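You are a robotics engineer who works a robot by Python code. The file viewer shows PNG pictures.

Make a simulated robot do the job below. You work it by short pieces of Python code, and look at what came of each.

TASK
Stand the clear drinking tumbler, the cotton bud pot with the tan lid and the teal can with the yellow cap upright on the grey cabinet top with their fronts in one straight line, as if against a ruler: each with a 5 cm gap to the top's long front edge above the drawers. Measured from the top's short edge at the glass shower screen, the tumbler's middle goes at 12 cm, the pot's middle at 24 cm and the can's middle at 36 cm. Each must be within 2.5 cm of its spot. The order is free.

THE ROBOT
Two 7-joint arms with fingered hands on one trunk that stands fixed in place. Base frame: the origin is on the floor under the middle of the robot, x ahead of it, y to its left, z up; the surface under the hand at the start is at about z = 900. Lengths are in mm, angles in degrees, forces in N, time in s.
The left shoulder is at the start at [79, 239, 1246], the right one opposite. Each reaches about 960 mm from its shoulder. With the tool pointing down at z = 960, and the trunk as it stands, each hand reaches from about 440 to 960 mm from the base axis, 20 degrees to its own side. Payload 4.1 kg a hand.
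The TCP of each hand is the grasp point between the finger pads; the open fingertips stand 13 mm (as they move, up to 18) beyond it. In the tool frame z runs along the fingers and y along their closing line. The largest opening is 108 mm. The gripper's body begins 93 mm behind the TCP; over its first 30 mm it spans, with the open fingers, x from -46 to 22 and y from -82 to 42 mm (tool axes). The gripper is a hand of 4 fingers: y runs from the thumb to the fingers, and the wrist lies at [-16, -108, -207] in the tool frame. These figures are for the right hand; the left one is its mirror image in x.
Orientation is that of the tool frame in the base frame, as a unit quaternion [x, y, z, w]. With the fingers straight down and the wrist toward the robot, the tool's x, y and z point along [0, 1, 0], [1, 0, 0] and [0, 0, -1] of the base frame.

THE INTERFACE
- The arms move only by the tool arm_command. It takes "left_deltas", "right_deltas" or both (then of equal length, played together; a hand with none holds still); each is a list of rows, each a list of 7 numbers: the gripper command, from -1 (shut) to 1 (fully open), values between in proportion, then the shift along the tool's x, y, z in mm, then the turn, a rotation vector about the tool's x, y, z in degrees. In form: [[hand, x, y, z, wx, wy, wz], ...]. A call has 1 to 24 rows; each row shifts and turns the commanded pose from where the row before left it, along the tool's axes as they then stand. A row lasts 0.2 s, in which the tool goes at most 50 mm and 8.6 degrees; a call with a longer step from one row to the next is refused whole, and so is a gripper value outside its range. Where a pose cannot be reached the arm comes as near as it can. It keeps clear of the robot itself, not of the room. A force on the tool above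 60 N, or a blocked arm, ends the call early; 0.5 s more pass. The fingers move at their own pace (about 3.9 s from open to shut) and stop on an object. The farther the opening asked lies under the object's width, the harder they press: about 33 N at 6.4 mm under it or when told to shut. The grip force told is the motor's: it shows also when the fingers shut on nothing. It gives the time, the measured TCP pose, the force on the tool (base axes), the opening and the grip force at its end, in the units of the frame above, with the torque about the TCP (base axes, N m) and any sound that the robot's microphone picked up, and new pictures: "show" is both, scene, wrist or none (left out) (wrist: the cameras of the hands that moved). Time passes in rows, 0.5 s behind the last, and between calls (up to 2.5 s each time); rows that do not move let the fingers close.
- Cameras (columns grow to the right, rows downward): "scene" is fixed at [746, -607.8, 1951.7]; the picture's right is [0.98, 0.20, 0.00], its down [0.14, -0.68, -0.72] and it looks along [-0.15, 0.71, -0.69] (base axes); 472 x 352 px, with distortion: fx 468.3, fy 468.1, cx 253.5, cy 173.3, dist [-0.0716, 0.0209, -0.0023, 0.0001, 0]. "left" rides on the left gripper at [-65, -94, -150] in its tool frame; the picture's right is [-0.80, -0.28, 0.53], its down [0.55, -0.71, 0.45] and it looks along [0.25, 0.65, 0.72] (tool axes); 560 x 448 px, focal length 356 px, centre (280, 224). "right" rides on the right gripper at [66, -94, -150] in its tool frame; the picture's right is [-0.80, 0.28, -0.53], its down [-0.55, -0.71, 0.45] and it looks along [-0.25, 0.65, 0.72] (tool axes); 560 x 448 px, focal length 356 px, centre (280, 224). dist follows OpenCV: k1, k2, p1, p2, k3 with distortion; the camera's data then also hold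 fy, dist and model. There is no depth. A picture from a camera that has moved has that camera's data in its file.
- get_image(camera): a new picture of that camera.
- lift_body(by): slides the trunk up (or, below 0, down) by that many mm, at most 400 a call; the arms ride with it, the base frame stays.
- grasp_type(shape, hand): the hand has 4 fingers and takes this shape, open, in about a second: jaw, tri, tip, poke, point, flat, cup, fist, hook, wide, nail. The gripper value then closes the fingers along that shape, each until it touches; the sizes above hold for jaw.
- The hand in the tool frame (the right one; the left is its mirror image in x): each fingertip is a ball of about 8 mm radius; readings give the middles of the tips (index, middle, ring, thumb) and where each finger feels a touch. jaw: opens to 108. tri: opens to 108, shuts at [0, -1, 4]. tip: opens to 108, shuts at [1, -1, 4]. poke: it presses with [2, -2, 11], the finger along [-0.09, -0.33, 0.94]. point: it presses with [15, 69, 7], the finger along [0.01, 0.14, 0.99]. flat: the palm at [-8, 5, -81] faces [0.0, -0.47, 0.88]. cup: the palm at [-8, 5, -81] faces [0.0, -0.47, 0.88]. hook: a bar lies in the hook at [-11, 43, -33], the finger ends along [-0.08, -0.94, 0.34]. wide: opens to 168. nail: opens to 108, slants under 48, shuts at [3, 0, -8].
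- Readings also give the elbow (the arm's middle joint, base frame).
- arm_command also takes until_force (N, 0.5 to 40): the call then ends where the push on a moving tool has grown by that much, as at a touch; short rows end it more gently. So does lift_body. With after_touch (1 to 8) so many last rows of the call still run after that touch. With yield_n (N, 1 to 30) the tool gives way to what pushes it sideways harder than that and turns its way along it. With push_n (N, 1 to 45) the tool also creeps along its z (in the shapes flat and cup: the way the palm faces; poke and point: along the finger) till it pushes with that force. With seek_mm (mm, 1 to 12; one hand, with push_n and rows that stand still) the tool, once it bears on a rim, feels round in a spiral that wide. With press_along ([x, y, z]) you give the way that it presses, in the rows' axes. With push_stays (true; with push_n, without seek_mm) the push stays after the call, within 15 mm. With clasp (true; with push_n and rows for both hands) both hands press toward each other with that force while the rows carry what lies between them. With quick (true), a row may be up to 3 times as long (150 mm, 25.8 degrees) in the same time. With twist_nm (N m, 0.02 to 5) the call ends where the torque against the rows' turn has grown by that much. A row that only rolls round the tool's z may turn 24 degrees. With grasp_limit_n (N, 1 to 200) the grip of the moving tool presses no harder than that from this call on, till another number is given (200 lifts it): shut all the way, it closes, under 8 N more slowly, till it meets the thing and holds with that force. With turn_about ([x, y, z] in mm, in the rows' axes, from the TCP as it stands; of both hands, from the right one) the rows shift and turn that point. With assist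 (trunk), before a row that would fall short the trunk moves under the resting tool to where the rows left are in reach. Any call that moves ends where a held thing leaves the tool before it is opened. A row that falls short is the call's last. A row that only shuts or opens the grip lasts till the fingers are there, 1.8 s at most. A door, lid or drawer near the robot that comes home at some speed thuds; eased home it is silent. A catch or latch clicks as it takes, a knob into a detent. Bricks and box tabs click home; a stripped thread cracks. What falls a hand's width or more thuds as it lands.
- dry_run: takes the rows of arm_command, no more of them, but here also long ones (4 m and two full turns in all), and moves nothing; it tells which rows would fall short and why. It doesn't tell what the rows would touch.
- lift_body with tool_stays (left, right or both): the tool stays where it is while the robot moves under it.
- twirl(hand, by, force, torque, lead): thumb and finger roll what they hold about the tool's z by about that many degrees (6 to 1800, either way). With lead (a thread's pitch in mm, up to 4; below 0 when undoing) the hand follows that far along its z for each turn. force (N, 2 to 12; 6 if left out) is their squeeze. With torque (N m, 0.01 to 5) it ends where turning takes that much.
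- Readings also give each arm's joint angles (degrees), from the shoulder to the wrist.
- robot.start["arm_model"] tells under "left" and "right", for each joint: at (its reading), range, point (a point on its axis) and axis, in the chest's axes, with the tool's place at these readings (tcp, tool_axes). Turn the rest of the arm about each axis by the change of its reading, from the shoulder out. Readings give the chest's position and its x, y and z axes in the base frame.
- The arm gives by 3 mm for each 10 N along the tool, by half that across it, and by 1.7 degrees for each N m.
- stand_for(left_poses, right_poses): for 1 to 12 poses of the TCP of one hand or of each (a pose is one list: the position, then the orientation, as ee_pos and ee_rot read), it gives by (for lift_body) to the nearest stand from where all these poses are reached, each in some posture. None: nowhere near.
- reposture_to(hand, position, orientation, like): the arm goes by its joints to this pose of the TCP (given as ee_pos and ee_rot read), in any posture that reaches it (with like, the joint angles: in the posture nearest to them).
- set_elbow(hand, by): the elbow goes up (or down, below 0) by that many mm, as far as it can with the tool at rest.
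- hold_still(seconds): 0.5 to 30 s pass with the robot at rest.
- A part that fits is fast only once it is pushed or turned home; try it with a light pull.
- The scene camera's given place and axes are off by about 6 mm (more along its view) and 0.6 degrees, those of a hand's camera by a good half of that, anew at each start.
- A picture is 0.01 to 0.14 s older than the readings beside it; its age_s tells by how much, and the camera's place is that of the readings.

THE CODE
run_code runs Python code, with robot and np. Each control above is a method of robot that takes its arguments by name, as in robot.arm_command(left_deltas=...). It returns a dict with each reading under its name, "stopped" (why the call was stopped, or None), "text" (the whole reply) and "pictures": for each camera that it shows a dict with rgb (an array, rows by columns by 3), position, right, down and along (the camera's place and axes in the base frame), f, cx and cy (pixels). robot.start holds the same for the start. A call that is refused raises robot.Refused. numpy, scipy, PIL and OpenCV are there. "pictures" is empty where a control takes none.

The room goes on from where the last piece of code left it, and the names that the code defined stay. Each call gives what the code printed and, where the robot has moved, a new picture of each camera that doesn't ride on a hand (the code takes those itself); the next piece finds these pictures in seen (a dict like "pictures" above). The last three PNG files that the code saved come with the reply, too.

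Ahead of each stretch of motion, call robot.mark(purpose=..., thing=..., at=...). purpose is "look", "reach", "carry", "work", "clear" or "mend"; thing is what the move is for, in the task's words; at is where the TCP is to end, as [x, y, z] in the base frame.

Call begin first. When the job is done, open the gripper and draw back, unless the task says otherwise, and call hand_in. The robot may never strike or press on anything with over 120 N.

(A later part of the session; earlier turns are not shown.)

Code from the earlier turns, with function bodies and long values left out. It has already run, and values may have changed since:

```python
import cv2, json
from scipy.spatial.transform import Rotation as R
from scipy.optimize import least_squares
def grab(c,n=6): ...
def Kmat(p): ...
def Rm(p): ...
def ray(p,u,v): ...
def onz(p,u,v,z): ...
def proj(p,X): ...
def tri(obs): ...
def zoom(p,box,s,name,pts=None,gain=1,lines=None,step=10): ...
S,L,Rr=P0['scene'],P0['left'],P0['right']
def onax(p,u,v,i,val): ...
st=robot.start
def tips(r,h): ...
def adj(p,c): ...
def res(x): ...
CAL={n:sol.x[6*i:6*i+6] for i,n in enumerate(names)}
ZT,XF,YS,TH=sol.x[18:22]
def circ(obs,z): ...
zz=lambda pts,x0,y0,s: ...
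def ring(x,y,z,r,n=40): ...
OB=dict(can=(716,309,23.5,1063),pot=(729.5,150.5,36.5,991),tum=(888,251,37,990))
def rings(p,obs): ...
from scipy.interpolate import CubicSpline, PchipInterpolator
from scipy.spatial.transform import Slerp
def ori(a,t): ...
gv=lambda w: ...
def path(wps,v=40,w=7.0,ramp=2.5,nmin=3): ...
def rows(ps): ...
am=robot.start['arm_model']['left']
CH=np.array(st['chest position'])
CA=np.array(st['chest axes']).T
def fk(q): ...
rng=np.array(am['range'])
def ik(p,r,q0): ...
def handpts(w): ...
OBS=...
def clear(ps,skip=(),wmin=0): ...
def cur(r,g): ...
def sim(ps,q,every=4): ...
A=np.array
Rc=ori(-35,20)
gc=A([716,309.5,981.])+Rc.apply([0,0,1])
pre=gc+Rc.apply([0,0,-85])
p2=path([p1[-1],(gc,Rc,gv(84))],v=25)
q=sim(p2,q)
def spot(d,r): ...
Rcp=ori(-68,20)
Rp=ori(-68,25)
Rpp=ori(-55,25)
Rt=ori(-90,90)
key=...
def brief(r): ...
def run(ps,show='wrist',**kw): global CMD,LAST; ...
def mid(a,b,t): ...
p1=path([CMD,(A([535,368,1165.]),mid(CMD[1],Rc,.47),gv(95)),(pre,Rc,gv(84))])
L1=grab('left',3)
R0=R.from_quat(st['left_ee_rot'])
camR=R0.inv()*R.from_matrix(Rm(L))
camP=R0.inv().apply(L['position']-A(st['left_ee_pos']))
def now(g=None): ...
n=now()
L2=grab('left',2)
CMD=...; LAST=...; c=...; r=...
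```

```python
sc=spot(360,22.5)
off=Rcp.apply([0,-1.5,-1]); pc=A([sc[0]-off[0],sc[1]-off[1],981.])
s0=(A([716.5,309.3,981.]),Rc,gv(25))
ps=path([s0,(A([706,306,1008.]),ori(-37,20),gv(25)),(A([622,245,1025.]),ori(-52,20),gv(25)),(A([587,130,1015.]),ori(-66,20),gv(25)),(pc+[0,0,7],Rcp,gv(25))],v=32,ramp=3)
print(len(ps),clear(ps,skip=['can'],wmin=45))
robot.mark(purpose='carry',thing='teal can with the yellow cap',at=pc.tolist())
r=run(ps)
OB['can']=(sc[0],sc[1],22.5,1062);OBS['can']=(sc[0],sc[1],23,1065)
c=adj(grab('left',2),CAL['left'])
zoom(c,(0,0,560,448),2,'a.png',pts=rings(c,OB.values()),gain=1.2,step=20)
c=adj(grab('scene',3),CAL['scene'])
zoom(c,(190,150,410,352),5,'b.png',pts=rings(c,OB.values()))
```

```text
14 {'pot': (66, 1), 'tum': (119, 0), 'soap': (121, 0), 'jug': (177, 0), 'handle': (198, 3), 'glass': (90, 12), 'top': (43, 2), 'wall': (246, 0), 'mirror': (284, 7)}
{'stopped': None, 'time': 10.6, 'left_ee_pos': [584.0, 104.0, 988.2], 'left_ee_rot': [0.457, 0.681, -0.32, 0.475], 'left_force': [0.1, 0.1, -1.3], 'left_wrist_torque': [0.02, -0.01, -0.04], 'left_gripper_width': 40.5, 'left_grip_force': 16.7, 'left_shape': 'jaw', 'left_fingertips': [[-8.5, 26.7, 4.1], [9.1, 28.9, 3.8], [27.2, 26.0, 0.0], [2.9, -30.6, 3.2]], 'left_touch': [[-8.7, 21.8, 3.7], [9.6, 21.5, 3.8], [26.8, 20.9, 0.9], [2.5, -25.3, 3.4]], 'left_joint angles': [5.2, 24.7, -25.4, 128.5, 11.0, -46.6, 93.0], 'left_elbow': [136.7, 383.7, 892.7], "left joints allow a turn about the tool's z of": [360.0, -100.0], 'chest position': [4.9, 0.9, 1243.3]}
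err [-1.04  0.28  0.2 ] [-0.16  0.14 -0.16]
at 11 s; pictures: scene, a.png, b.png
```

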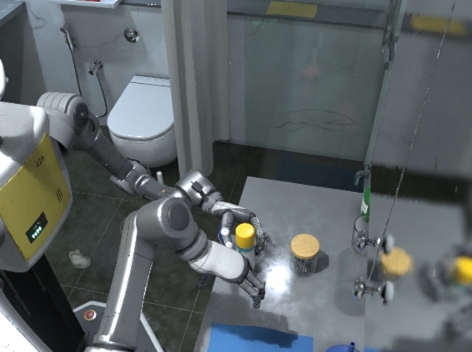

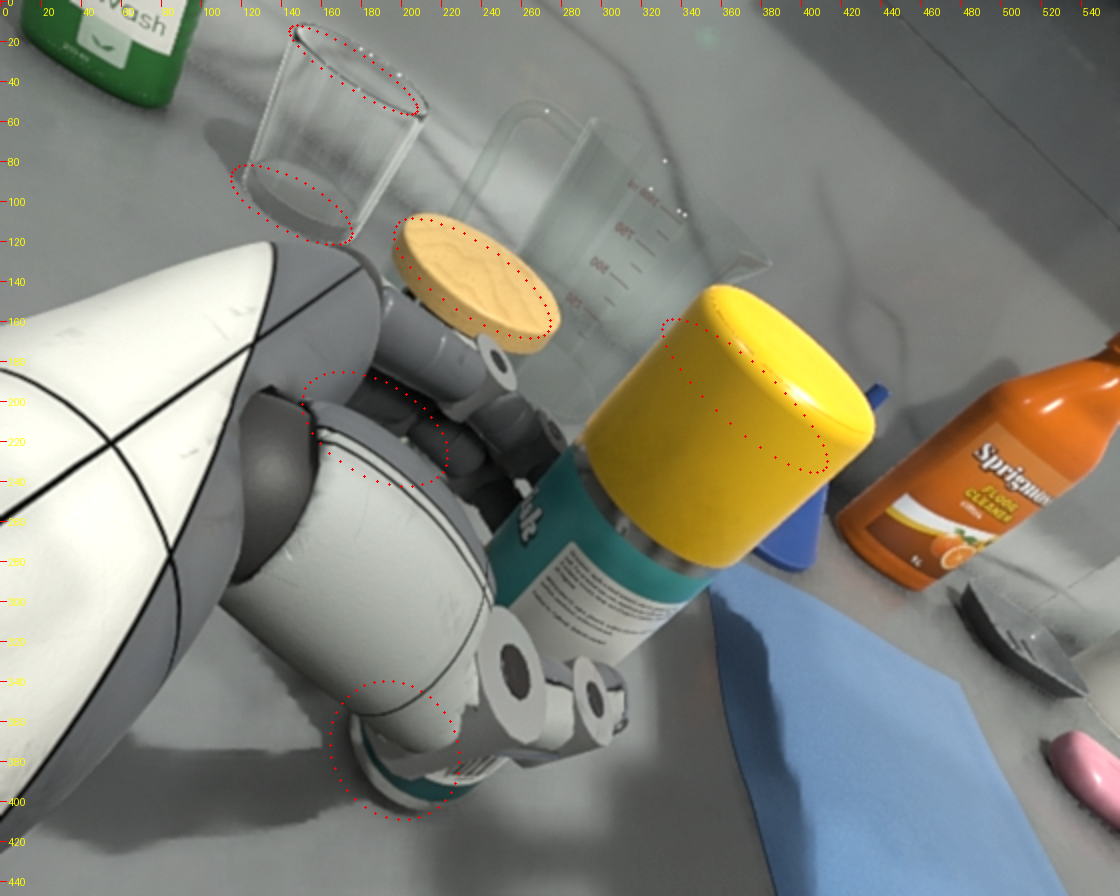

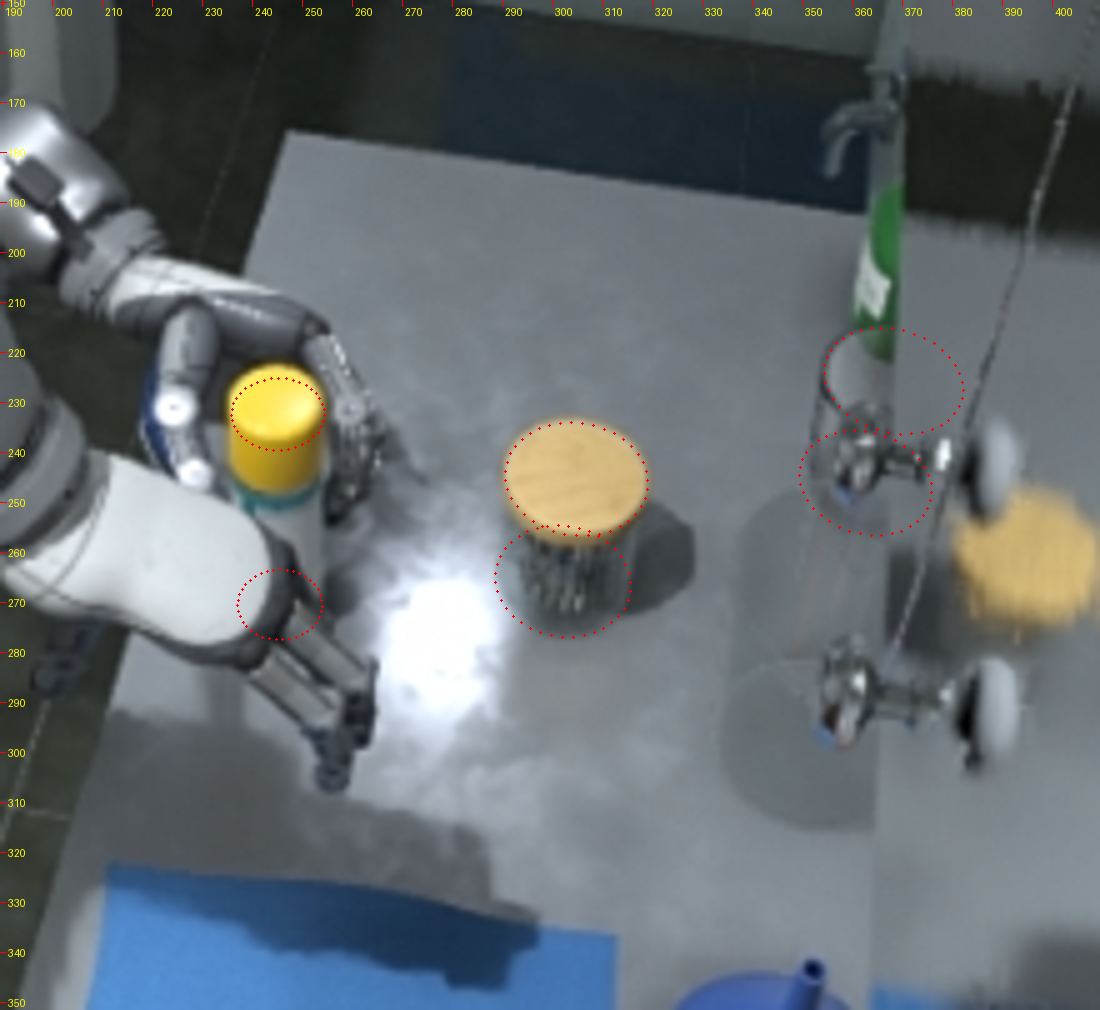

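```python
def down(steps,f=2.5):
    p,r_,g=CMD; ps=[CMD]+[(p-A([0,0,d]),r_,g) for d in np.cumsum(steps)]
    return run(ps,until_force=f)
r=down([3,2.5,1.5,1,1])
c=adj(grab('left',2),CAL['left'])
zoom(c,(0,0,560,448),2,'a.png',pts=rings(c,OB.values()),gain=1.2,step=20)
```

```text
{'stopped': "stopped in row 5 (left hand): the force on the tool changed by as much as was asked; the commanded pose now lies on the row's line, as far along as the tool got", 'time': 12.3, 'left_ee_pos': [584.4, 103.6, 982.1], 'left_ee_rot': [0.458, 0.681, -0.319, 0.475], 'left_force': [0.0, -0.4, 1.1], 'left_wrist_torque': [-0.01, -0.05, -0.01], 'left_gripper_width': 39.9, 'left_grip_force': 15.9, 'left_shape': 'jaw', 'left_fingertips': [[-7.9, 26.9, 4.2], [10.3, 28.0, 3.5], [27.6, 26.3, 0.2], [2.9, -30.6, 3.2]], 'left_touch': [[-8.9, 22.1, 4.0], [10.0, 22.7, 4.3], [26.0, 21.2, 2.2], [2.0, -25.1, 4.0]], 'left_joint angles': [4.7, 24.3, -25.5, 127.5, 10.8, -45.4, 92.4], 'left_elbow': [132.3, 382.9, 889.7], "left joints allow a turn about the tool's z of": [360.0, -100.0], 'chest position': [4.6, 1.0, 1243.3]}
err [-0.64 -0.12  3.1 ] [-0.18  0.23 -0.03]
at 12 s; pictures: scene, a.png
```

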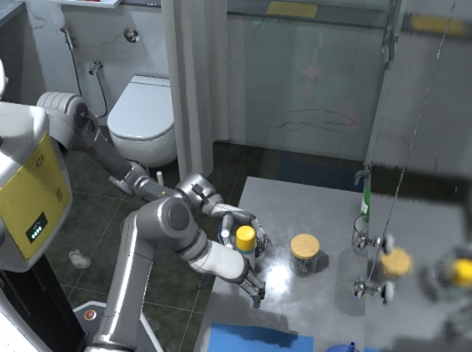

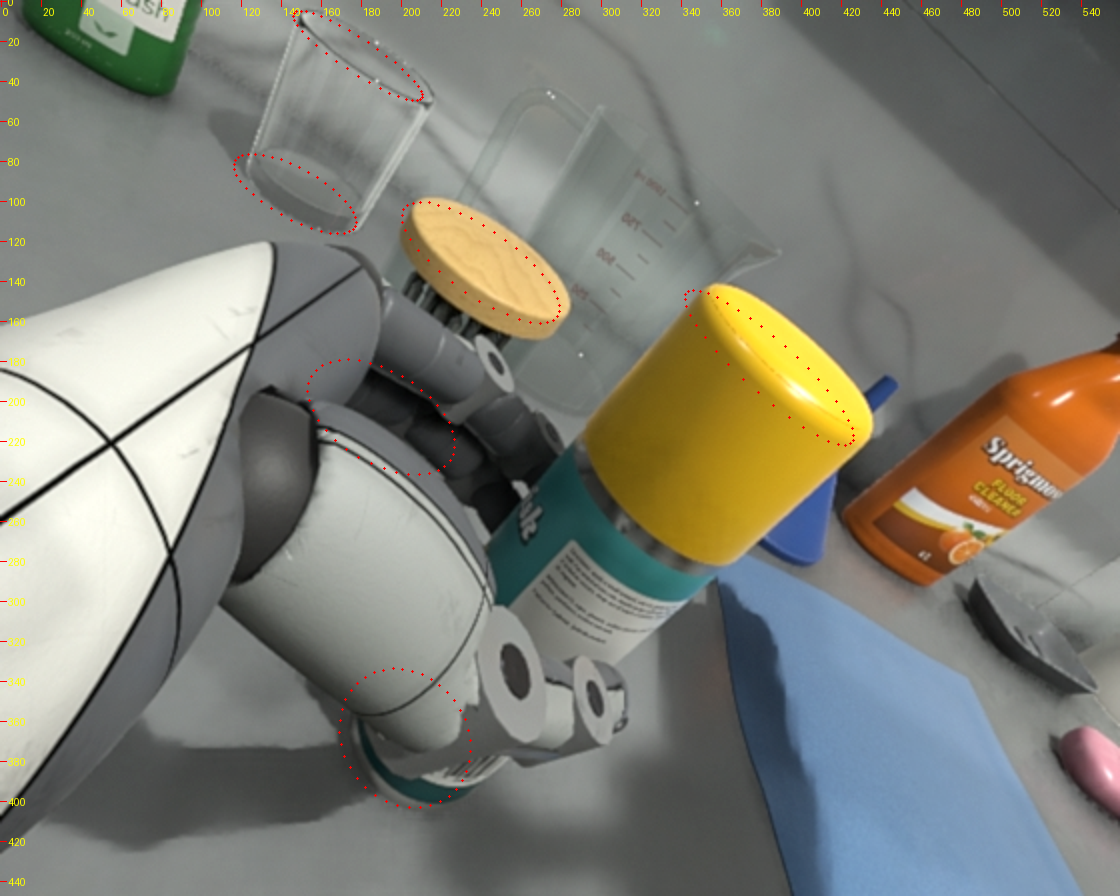

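```python
def grip(w,**kw):
    global CMD,LAST
    r=robot.arm_command(left_deltas=[[gv(w),0,0,0,0,0,0]],**kw);LAST=r;brief(r);CMD=(CMD[0],CMD[1],gv(w));return r
def look(gain=1.2):
    c=adj(grab('left',3),CAL['left'])
    zoom(c,(0,0,560,448),2,'a.png',pts=rings(c,OB.values()),gain=gain,step=20)
    s=adj(grab('scene',3),CAL['scene'])
    zoom(s,(190,150,410,352),5,'b.png',pts=rings(s,OB.values()))
    return c,s
L3=c
Rp=ori(-68,22); gp=A([729.,149.5,953.])+Rp.apply([0,0,1]); prep=gp+Rp.apply([0,0,-70])
s0=(CMD[0],CMD[1],gv(72))
ps=path([s0,(s0[0]+Rcp.apply([0,0,-55]),Rcp,gv(100)),(A([622,218,1000.]),Rp,1),(prep,Rp,1)],v=32)
print(len(ps),clear(ps),clear([(p,r_,gv(72)) for p,r_,g in ps]))
robot.mark(purpose='clear',thing='teal can with the yellow cap',at=(s0[0]+Rcp.apply([0,0,-55])).tolist())
r=grip(72)
if r['left_gripper_width']>65:
    robot.mark(purpose='reach',thing='cotton bud pot with the tan lid',at=gp.tolist())
    r=run(ps)
L4,S4=look()
```

```text
11 {'can': (11, 3), 'pot': (33, 0), 'tum': (77, 0), 'soap': (136, 6), 'jug': (103, 0), 'handle': (111, 0), 'glass': (72, 15), 'top': (41, 2), 'wall': (222, 0), 'mirror': (293, 16)} {'can': (10, 0), 'pot': (22, 0), 'tum': (95, 0), 'soap': (153, 6), 'jug': (107, 0), 'handle': (124, 0), 'glass': (72, 15), 'top': (41, 2), 'wall': (238, 0), 'mirror': (293, 16)}
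{'stopped': None, 'time': 13.9, 'left_ee_pos': [584.4, 103.4, 981.9], 'left_ee_rot': [0.457, 0.681, -0.32, 0.475], 'left_force': [0.1, -0.7, -0.3], 'left_mean force': [0.03, 0.22, 0.17], 'left_wrist_torque': [-0.01, -0.04, 0.0], 'left_gripper_width': 73.0, 'left_grip_force': 0.1, 'left_shape': 'jaw', 'left_fingertips': [[-7.9, 44.9, 4.4], [9.0, 43.1, 4.8], [28.6, 44.4, -0.4], [4.8, -43.9, 2.8]], 'left_joint angles': [4.7, 24.2, -25.6, 127.5, 10.8, -45.4, 92.5], 'left_elbow': [132.3, 382.9, 889.7], "left joints allow a turn about the tool's z of": [360.0, -100.0], 'chest position': [4.7, 0.9, 1243.3]}
{'stopped': None, 'time': 16.5, 'left_ee_pos': [705.7, 210.4, 978.0], 'left_ee_rot': [0.463, 0.687, -0.315, 0.464], 'left_force': [0.2, 0.3, 0.0], 'left_wrist_torque': [0.0, -0.02, 0.04], 'left_gripper_width': 104.4, 'left_grip_force': 0.1, 'left_shape': 'jaw', 'left_fingertips': [[-8.0, 61.5, 4.6], [9.4, 60.3, 3.6], [28.0, 61.8, 0.7], [7.0, -60.7, 2.1]], 'left_joint angles': [17.8, 39.4, -22.0, 107.9, 35.1, -32.8, 86.4], 'left_elbow': [215.6, 465.3, 965.8], "left joints allow a turn about the tool's z of": [360.0, -130.0], 'chest position': [5.2, 1.5, 1243.3]}
err [ 0.67  1.58 -0.85] [ 0.14 -0.19 -0.14]
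at 17 s; pictures: scene, a.png, b.png
```

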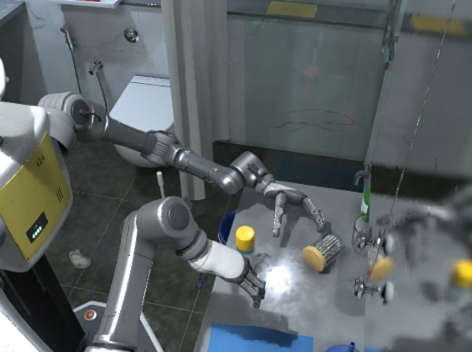

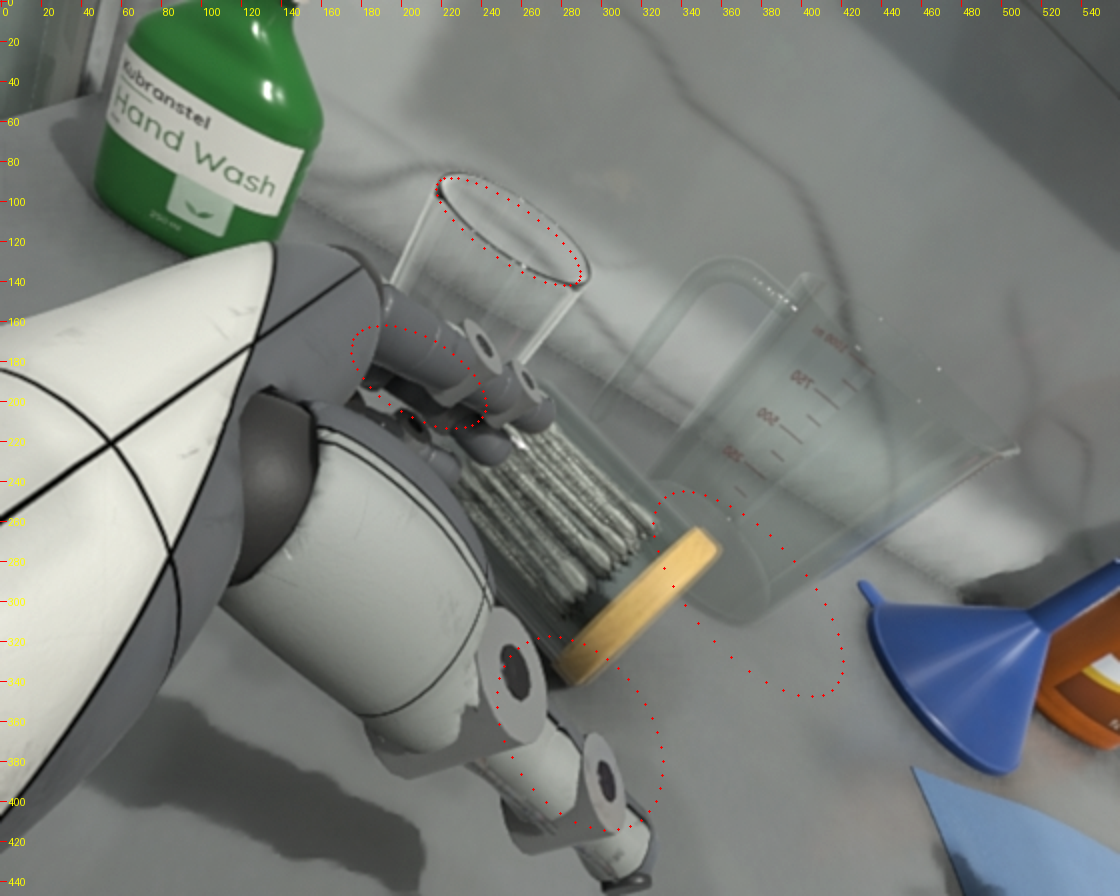

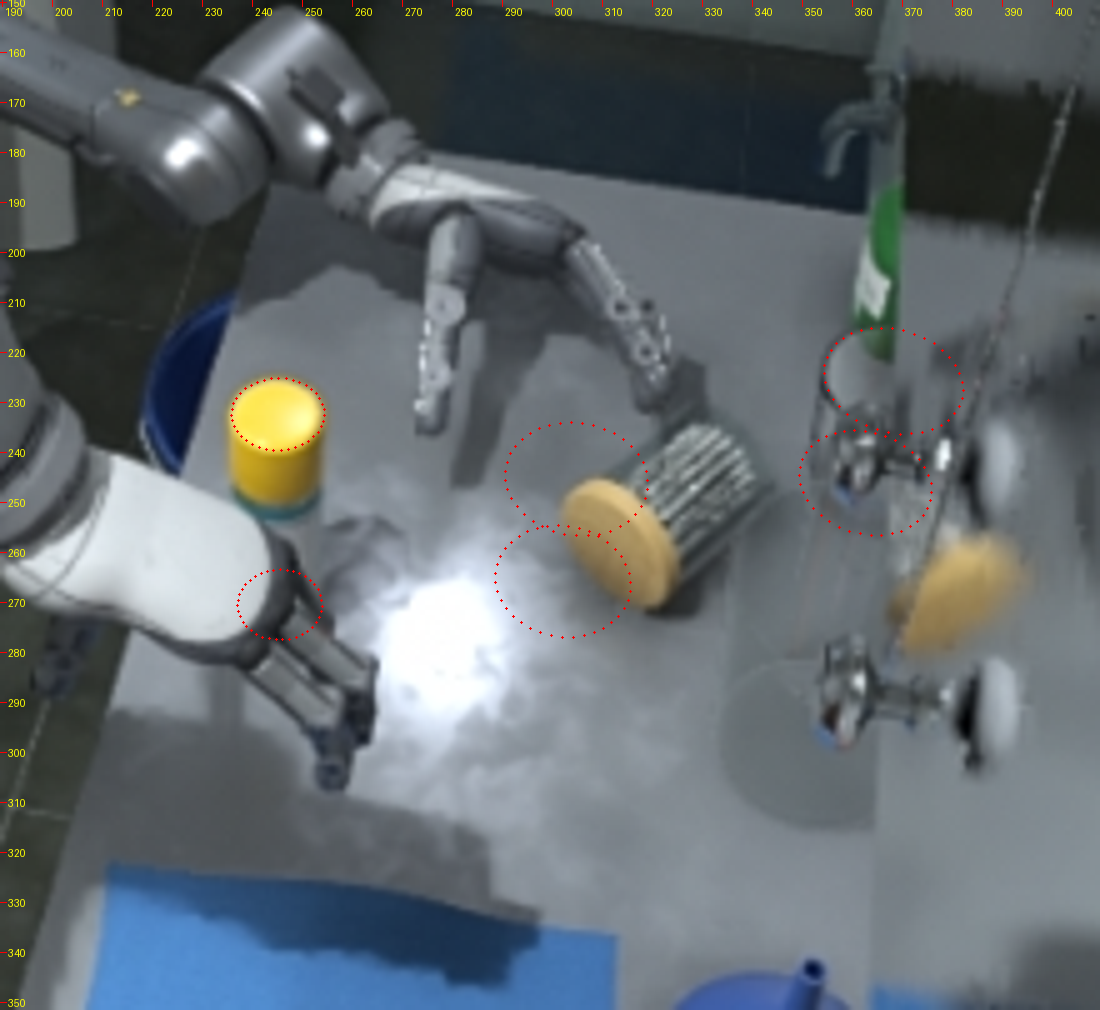

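```python
print(LAST['text'])
L5=adj(grab('left',5),CAL['left']);S5=adj(grab('scene',5),CAL['scene']);R5=adj(grab('right',5),CAL['right'])
zoom(L5,(200,160,400,360),5,'a.png',gain=1.5)
zoom(S5,(285,210,385,290),12,'b.png',gain=1.2)
zoom(R5,(0,0,280,200),5,'c.png',gain=1.4)
print(np.abs(S5['rgb'].astype(int)-S4['rgb'])[220:280,295:350].mean(),np.abs(S5['rgb'].astype(int)-S4['rgb'])[280:320,280:330].mean())
```

```text
time: 16.5
left_ee_pos: [705.7, 210.4, 978.0]
left_ee_rot: [0.463, 0.687, -0.315, 0.464]
left_force: [0.2, 0.3, 0.0]
left_wrist_torque: [0.0, -0.02, 0.04]
left_gripper_width: 104.4
left_grip_force: 0.1
left_shape: jaw
left_fingertips: [[-8.0, 61.5, 4.6], [9.4, 60.3, 3.6], [28.0, 61.8, 0.7], [7.0, -60.7, 2.1]]
left_joint angles: [17.8, 39.4, -22.0, 107.9, 35.1, -32.8, 86.4]
left_elbow: [215.6, 465.3, 965.8]
right_ee_pos: [591.5, -84.2, 1107.1]
right_ee_rot: [0.707, 0.707, -0.001, 0.0]
right_force: [0.4, -0.1, 0.2]
right_wrist_torque: [0.01, -0.01, 0.0]
right_gripper_width: 107.8
right_grip_force: 0.1
right_shape: jaw
right_fingertips: [[9.4, 61.2, 4.1], [-9.6, 62.6, 4.3], [-27.4, 61.7, 0.0], [-7.0, -61.0, 2.4]]
right_joint angles: [66.1, 42.8, -51.2, 129.2, 48.7, -107.1, 83.2]
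right_elbow: [420.6, -409.5, 1179.1]
left joints allow a turn about the tool's z of: [360.0, -130.0]
trunk travel left (down, up): [-751.0, 189.0]
chest position: [5.2, 1.5, 1243.3]
chest axes: [[1.0, -0.0001, -0.0039], [0.0001, 1.0, -0.0006], [0.0039, 0.0006, 1.0]]
0.46565656565656566 0.456
at 17 s; pictures: a.png, b.png, c.png
```

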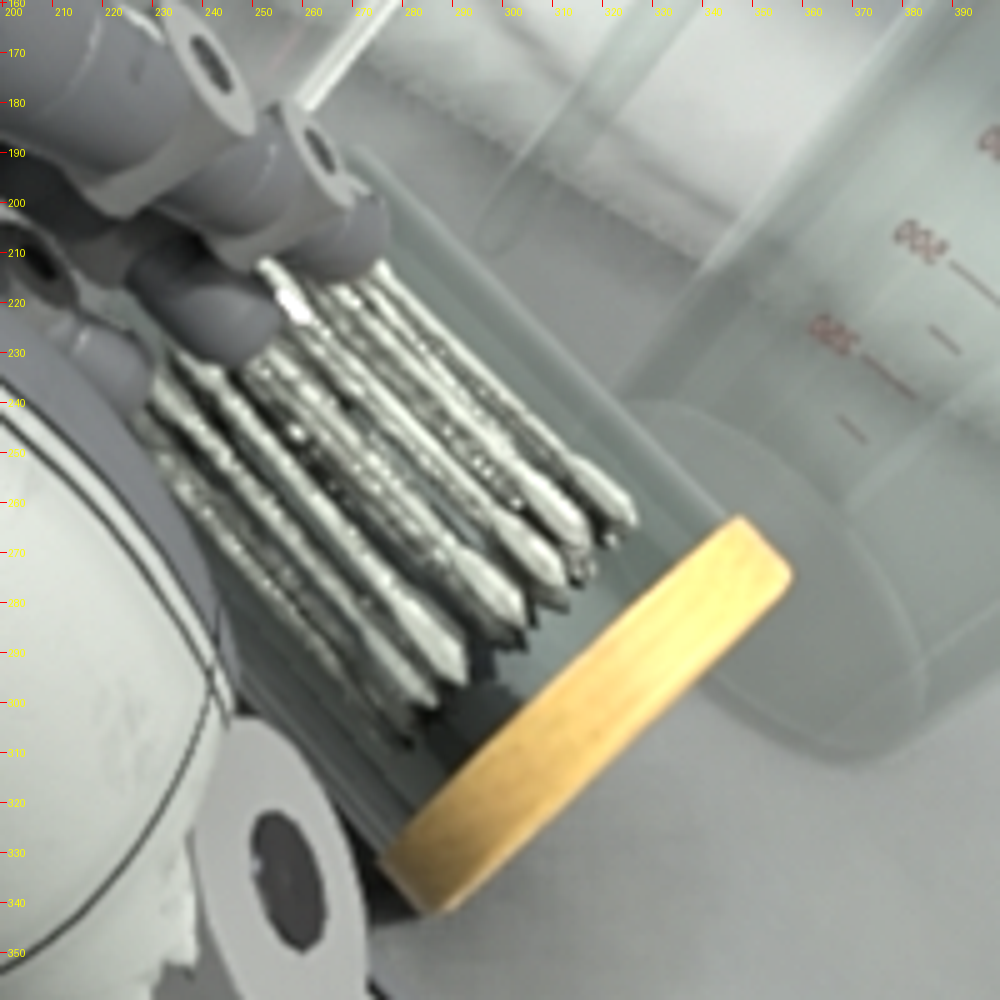

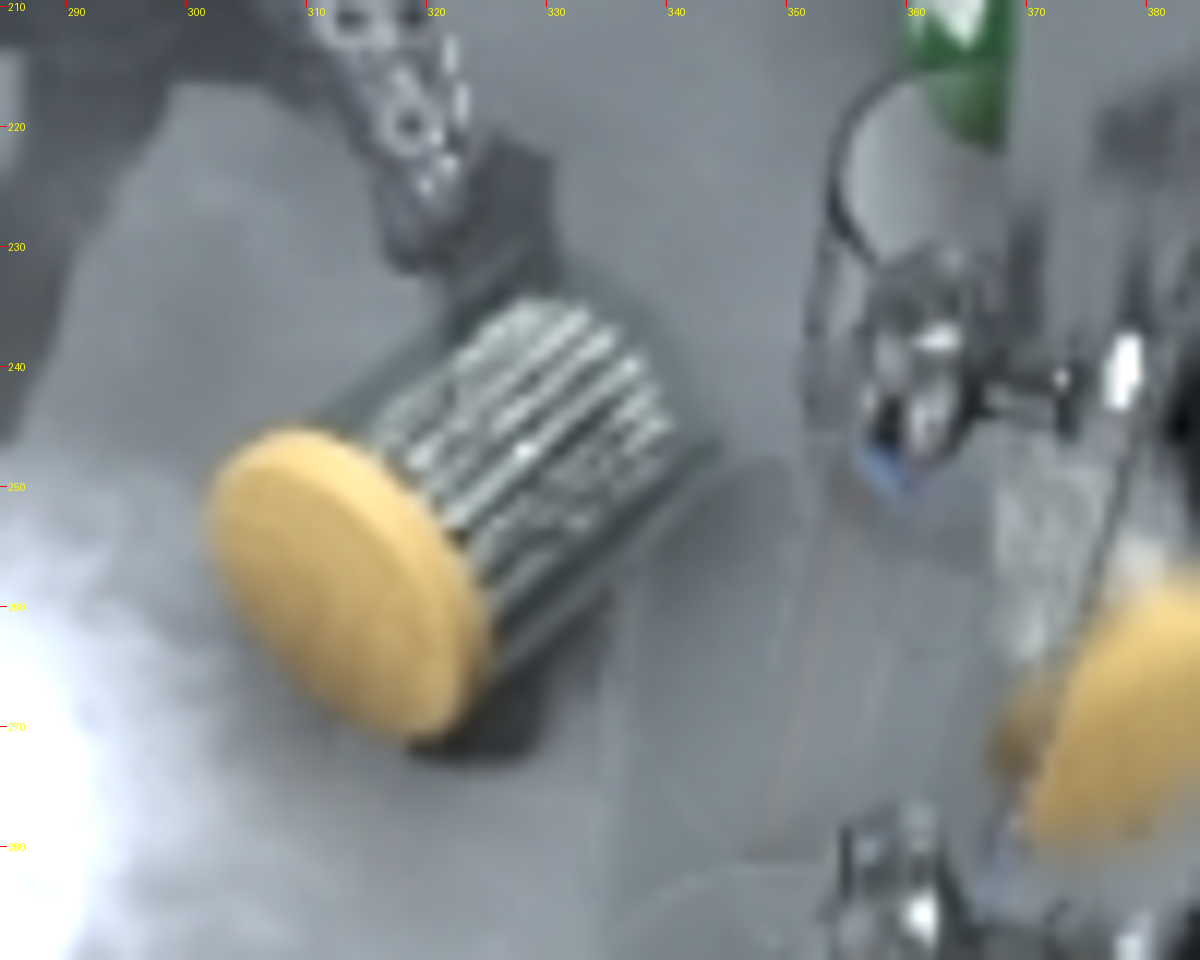

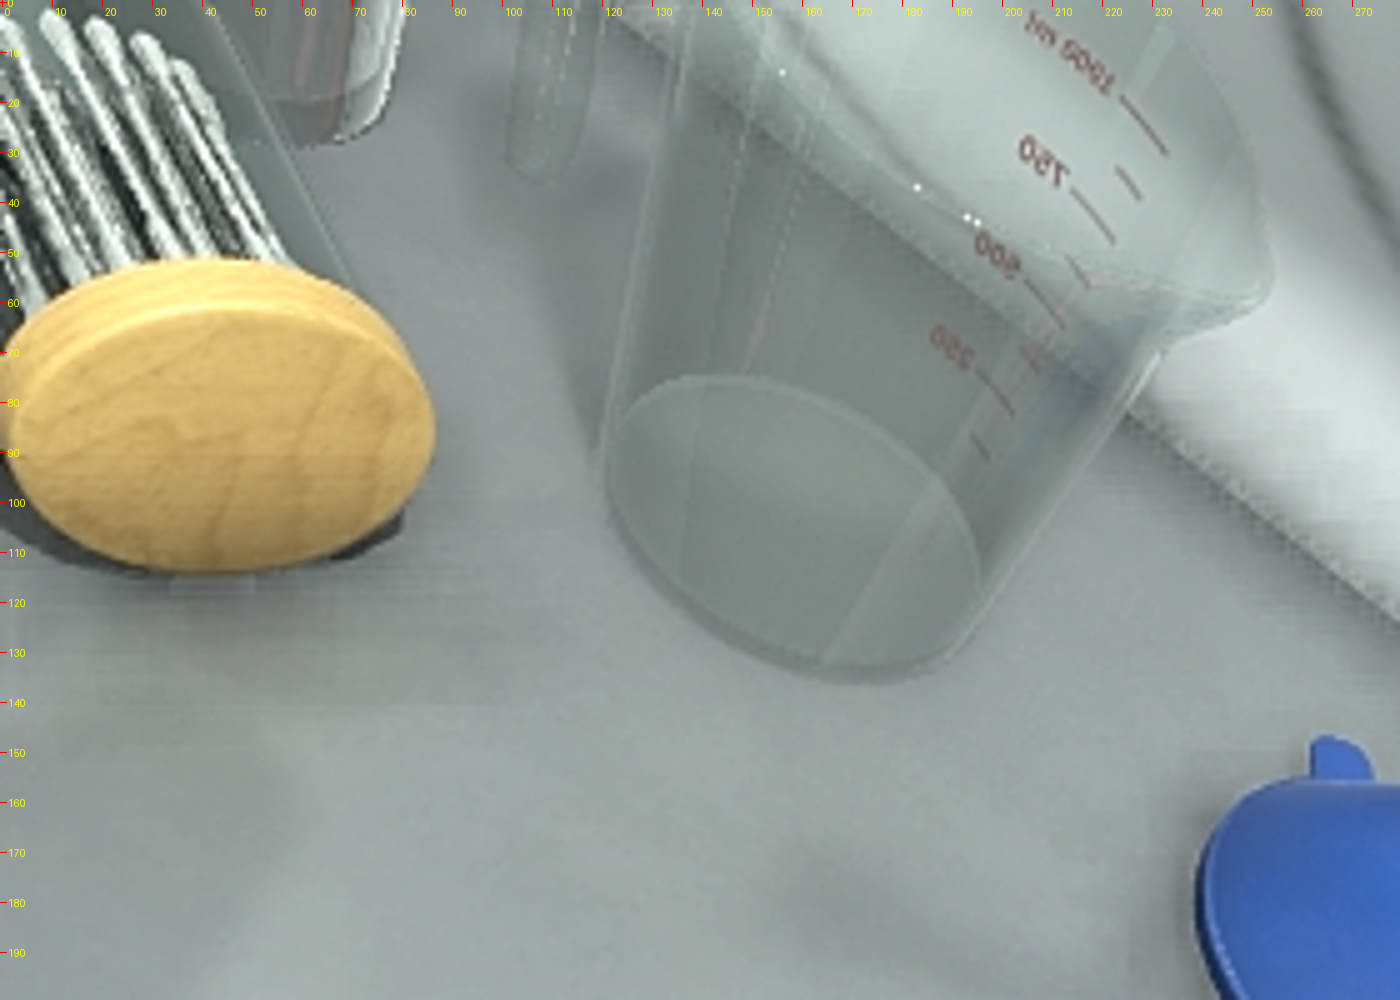

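```python
def cyl(c,az,s,r,n=60):
    u=A([np.cos(np.radians(az)),np.sin(np.radians(az)),0]);v=A([-u[1],u[0],0]);t=np.linspace(0,2*np.pi,n)
    return A(c)+s*u+r*np.outer(np.cos(t),v)+r*np.outer(np.sin(t),[0,0,1])
def lidcont(p,box):
    x0,y0,x1,y1=box;a=cv2.resize(p['rgb'][y0:y1,x0:x1].astype(np.float32),None,fx=4,fy=4,interpolation=cv2.INTER_CUBIC)
    m=((a[...,0]-a[...,2])/(a[...,0]+a[...,2]+1)>0.13).astype(np.uint8)
    cs=max(cv2.findContours(m,cv2.RETR_EXTERNAL,cv2.CHAIN_APPROX_NONE)[0],key=len)[::6,0]
    q=(cs+.5)/4-.5+[x0,y0];return q[q[:,0]>1]
ob=[(S5,lidcont(S5,(295,238,332,278)),1),(L5,lidcont(L5,(270,255,365,350)),.35),(R5,lidcont(R5,(0,45,95,120)),.35)]
def e(x):
    out=[]
    for p,q,w in ob:
        X=np.vstack([cyl(x[:3],x[3],0,37),cyl(x[:3],x[3],-10,37)])
        h=cv2.convexHull(proj(p,X).astype(np.float32))
        out+=[w*cv2.pointPolygonTest(h,(float(a),float(b)),True) for a,b in q]
    return A(out)
x0=np.r_[tri([(S5,312,259),(R5,43,87),(L5,321,308)])[0],-127]
s=least_squares(e,x0,diff_step=3e-4);print(x0,s.x,np.abs(s.fun).mean())
LID=s.x[:3];AZ=s.x[3]
U=A([np.cos(np.radians(AZ)),np.sin(np.radians(AZ)),0]);PCEN=LID-45*U;print(PCEN,LID-90*U)
X=np.vstack([cyl(LID,AZ,0,37),cyl(LID,AZ,-45,36),cyl(LID,AZ,-90,36)])
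zoom(L5,(200,160,400,360),5,'a.png',gain=1.5,pts=proj(L5,X))
zoom(S5,(285,210,385,290),10,'b.png',gain=1.2,pts=proj(S5,X))
zoom(R5,(0,0,140,140),6,'c.png',gain=1.4,pts=proj(R5,X))
```

```text
[ 752.85  150.79  939.32 -127.  ] [ 753.85  149.18  938.74 -128.67] 0.3407232664353673
[781.96 184.32 938.74] [810.08 219.45 938.74]
at 17 s; pictures: a.png, b.png, c.png
```

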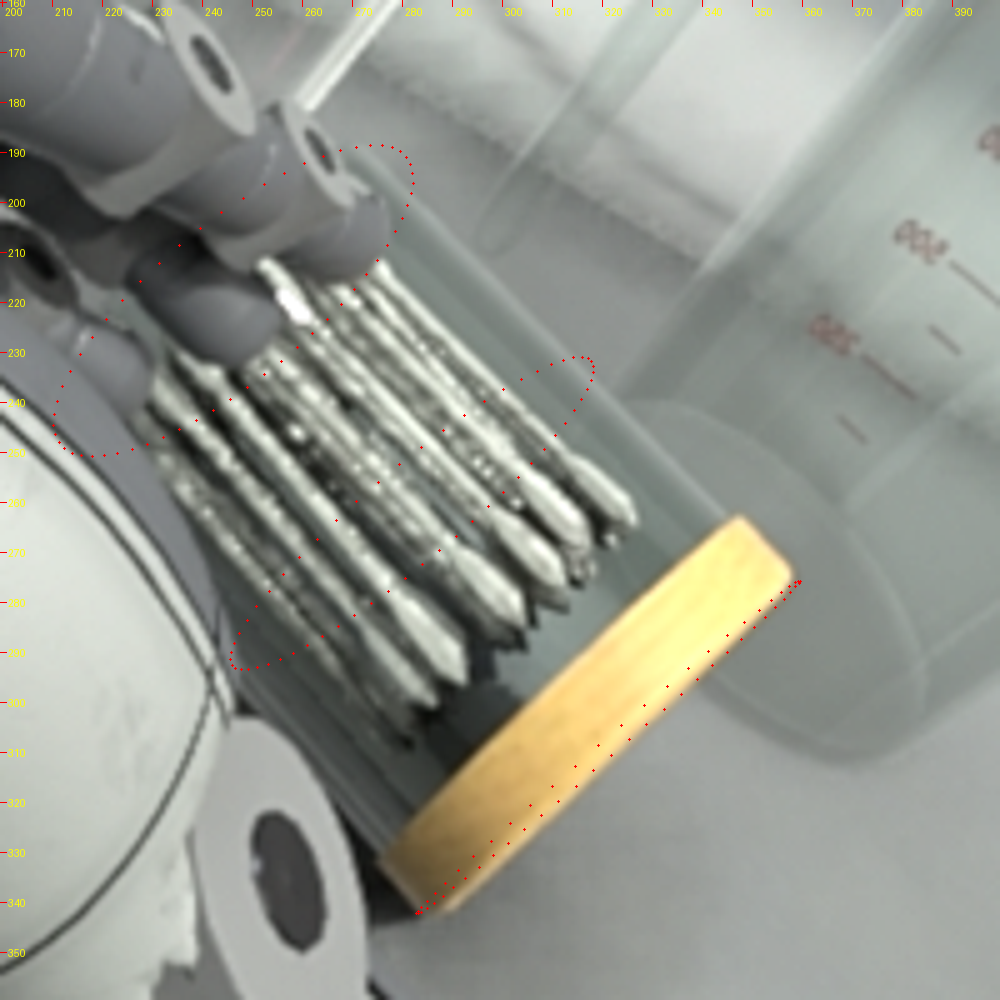

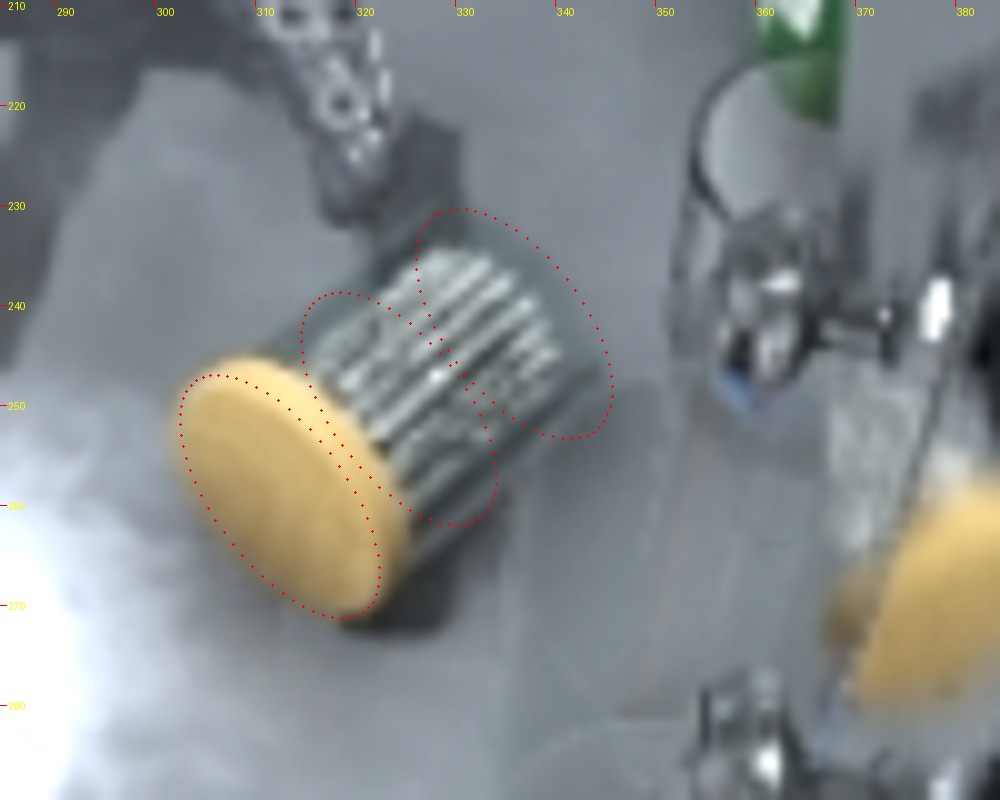

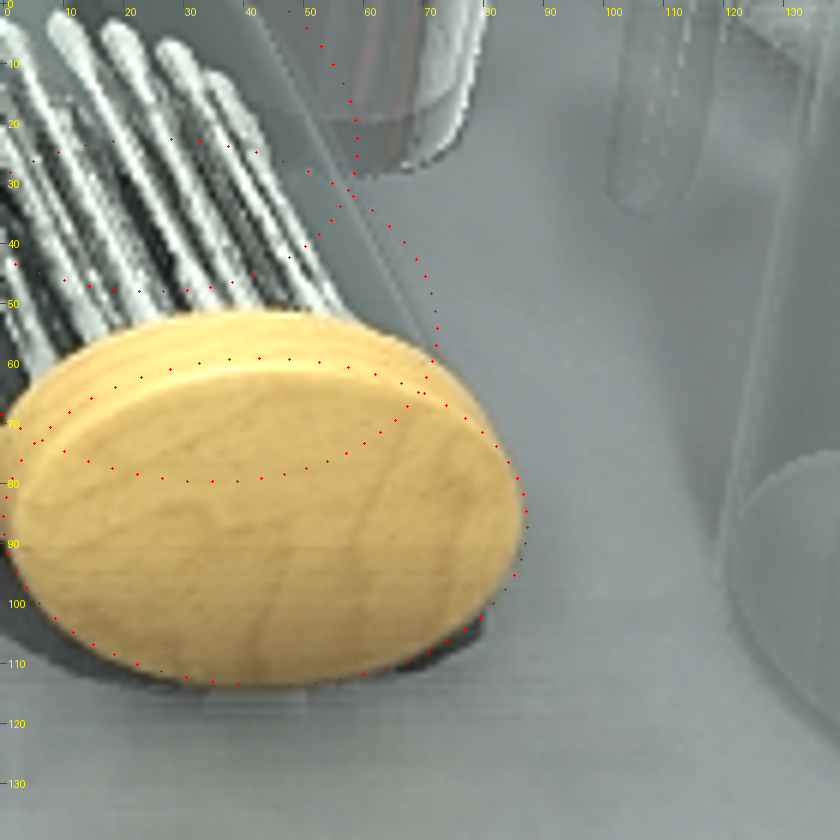

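```python
jb=circ([(R5,*q) for q in zz([(600,490),(640,583),(730,652),(860,686),(940,668),(975,625)],0,0,5)],ZT);print('jug base',jb)
print('spout',tri([(L5,508,225),(R5,253,57)]),'handle foot',tri([(L5,299,210),(R5,107,35.5)]))
jx,jy,jr=jb[0]
AZ=-126.;LID=A([753.5,149.3,938.3]);U=A([np.cos(np.radians(AZ)),np.sin(np.radians(AZ)),0])
X=np.vstack([cyl(LID,AZ,0,37),cyl(LID-[0,0,1],AZ,-45,35),cyl(LID-[0,0,1.5],AZ,-90,35),ring(jx,jy,ZT,jr),ring(jx,jy,975,jr+6),ring(jx,jy,1050,jr+12)])
zoom(L5,(200,110,520,360),4,'a.png',gain=1.5,pts=proj(L5,X))
zoom(R5,(0,0,280,150),4,'c.png',gain=1.4,pts=proj(R5,X))
OBS.pop('pot');OB.pop('pot')
OBS['jug']=(jx,jy,jr+8,1055)
def clear_lying(ps):
    m=(1e9,0)
    for p,r_,g in ps:
        H=handpts((g+1)*54);Y=p+r_.apply(H[:,:3])-(LID-45*U);a=Y@U;dr=np.linalg.norm(Y-np.outer(a,U),axis=1)-36;dz=np.abs(a)-45
        d=np.where((dr>0)&(dz>0),np.hypot(dr,dz),np.maximum(dr,dz))-H[:,3]
        m=min(m,(int(d.min()),int(d.argmin())))
    return m
Rl=ori(AZ,107);gl=LID-38*U+A([0,0,-1.5]);prel=gl+A([0,0,68])+Rl.apply([0,-6,0])
ps=path([CMD,(A([712,212,1025.]),mid(CMD[1],Rl,.15),gv(100)),(A([745,195,1035.]),mid(CMD[1],Rl,.7),gv(90)),(prel,Rl,gv(90))],v=25)
print(len(ps),gl,clear(ps),clear_lying(ps[2:]));q=sim(ps,LAST['left_joint angles'])
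ps2=path([ps[-1],(gl+[0,0,30],Rl,gv(90)),(gl,Rl,gv(90))],v=16);print(len(ps2),clear(ps2),clear_lying(ps2))
Rpp=ori(-62,17);sp=spot(240,36);pp=A([sp[0],sp[1],ZT+52])
ps3=path([(gl,Rl,gv(70)),(gl+[-8,6,55],mid(Rl,Rpp,.04),gv(70)),(A([700,225,1025.]),mid(Rl,Rpp,.5),gv(70)),(pp+[15,2,45],mid(Rl,Rpp,.97),gv(70)),(pp+[0,0,12],Rpp,gv(70))],v=25)
print(len(ps3),clear(ps3));sim(ps3,q)
print(robot.dry_run(left_deltas=rows([ps[0],ps[6],ps[12],ps[-1],ps2[-1],ps3[5],ps3[10],ps3[15],ps3[-1]]))['text'])
```

```text
jug base (array([865.58,  74.62,  49.29]), np.float64(0.5814975688875208))
spout (array([ 854.33,    4.78, 1046.35]), [array([ 0.7, -2.4]), array([-0.7,  2.3])]) handle foot (array([879.  , 164.85, 933.95]), [array([-0. ,  0.1]), array([ 0. , -0.1])])
18 [775.84 180.04 936.8 ] {'can': (54, 16), 'tum': (51, 2), 'soap': (126, 6), 'jug': (21, 5), 'handle': (30, 6), 'glass': (72, 15), 'top': (41, 2), 'wall': (155, 6), 'mirror': (126, 15)} (14, 2)
0 [705. 209. 979.] [ 18.  39. -22. 107.  35. -33.  86.] elbow [217. 463. 966.] 0.0
4 [ 714.  212. 1026.] [ 29.  50. -29. 109.  44. -39.  77.] elbow [ 263.  509. 1043.] 0.0
8 [ 729.  204. 1033.] [ 44.  56. -40. 106.  52. -47.  58.] elbow [ 317.  514. 1116.] 0.0
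12 [ 748.  194. 1034.] [ 57.  54. -51. 102.  54. -56.  39.] elbow [ 367.  485. 1163.] 0.0
16 [ 770.  184. 1007.] [ 64.  49. -62.  95.  49. -62.  24.] elbow [ 403.  444. 1179.] 0.0
17 [ 771.  184. 1005.] [ 65.  48. -63.  95.  49. -62.  23.] elbow [ 405.  441. 1180.] 0.0
8 {'can': (22, 16), 'tum': (48, 2), 'soap': (170, 2), 'jug': (15, 5), 'handle': (24, 6), 'glass': (219, 15), 'top': (18, 0), 'wall': (150, 6), 'mirror': (126, 15)} (7, 4)
22 {'can': (22, 16), 'tum': (47, 2), 'soap': (138, 9), 'jug': (24, 5), 'handle': (33, 6), 'glass': (66, 15), 'top': (18, 0), 'wall': (158, 6), 'mirror': (138, 15)}
0 [776. 180. 937.] [ 60.  45. -65.  90.  43. -57.  24.] elbow [ 402.  429. 1142.] 0.0
4 [763. 190. 999.] [ 61.  50. -60.  97.  49. -59.  28.] elbow [ 391.  457. 1168.] 0.0
8 [ 727.  216. 1021.] [ 49.  58. -47. 106.  51. -51.  45.] elbow [ 331.  513. 1142.] 0.0
12 [ 688.  225. 1024.] [ 32.  58. -33. 114.  44. -44.  66.] elbow [ 262.  536. 1084.] 0.0
16 [ 645.  226. 1015.] [ 13.  46. -20. 121.  32. -40.  84.] elbow [182. 505. 987.] 0.0
20 [598. 224. 970.] [ -1.  32. -14. 124.  23. -34.  89.] elbow [ 94. 438. 915.] 0.0
21 [596. 224. 965.] [ -1.  32. -14. 123.  23. -34.  89.] elbow [ 90. 435. 914.] 0.0
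every row is in reach
left fingertips at the last pose, as now bent (base frame): [[655.0, 249.0, 970.0], [652.0, 253.0, 952.0], [649.0, 260.0, 936.0], [543.0, 197.0, 956.0]]
at 17 s; pictures: scene, a.png, c.png
```

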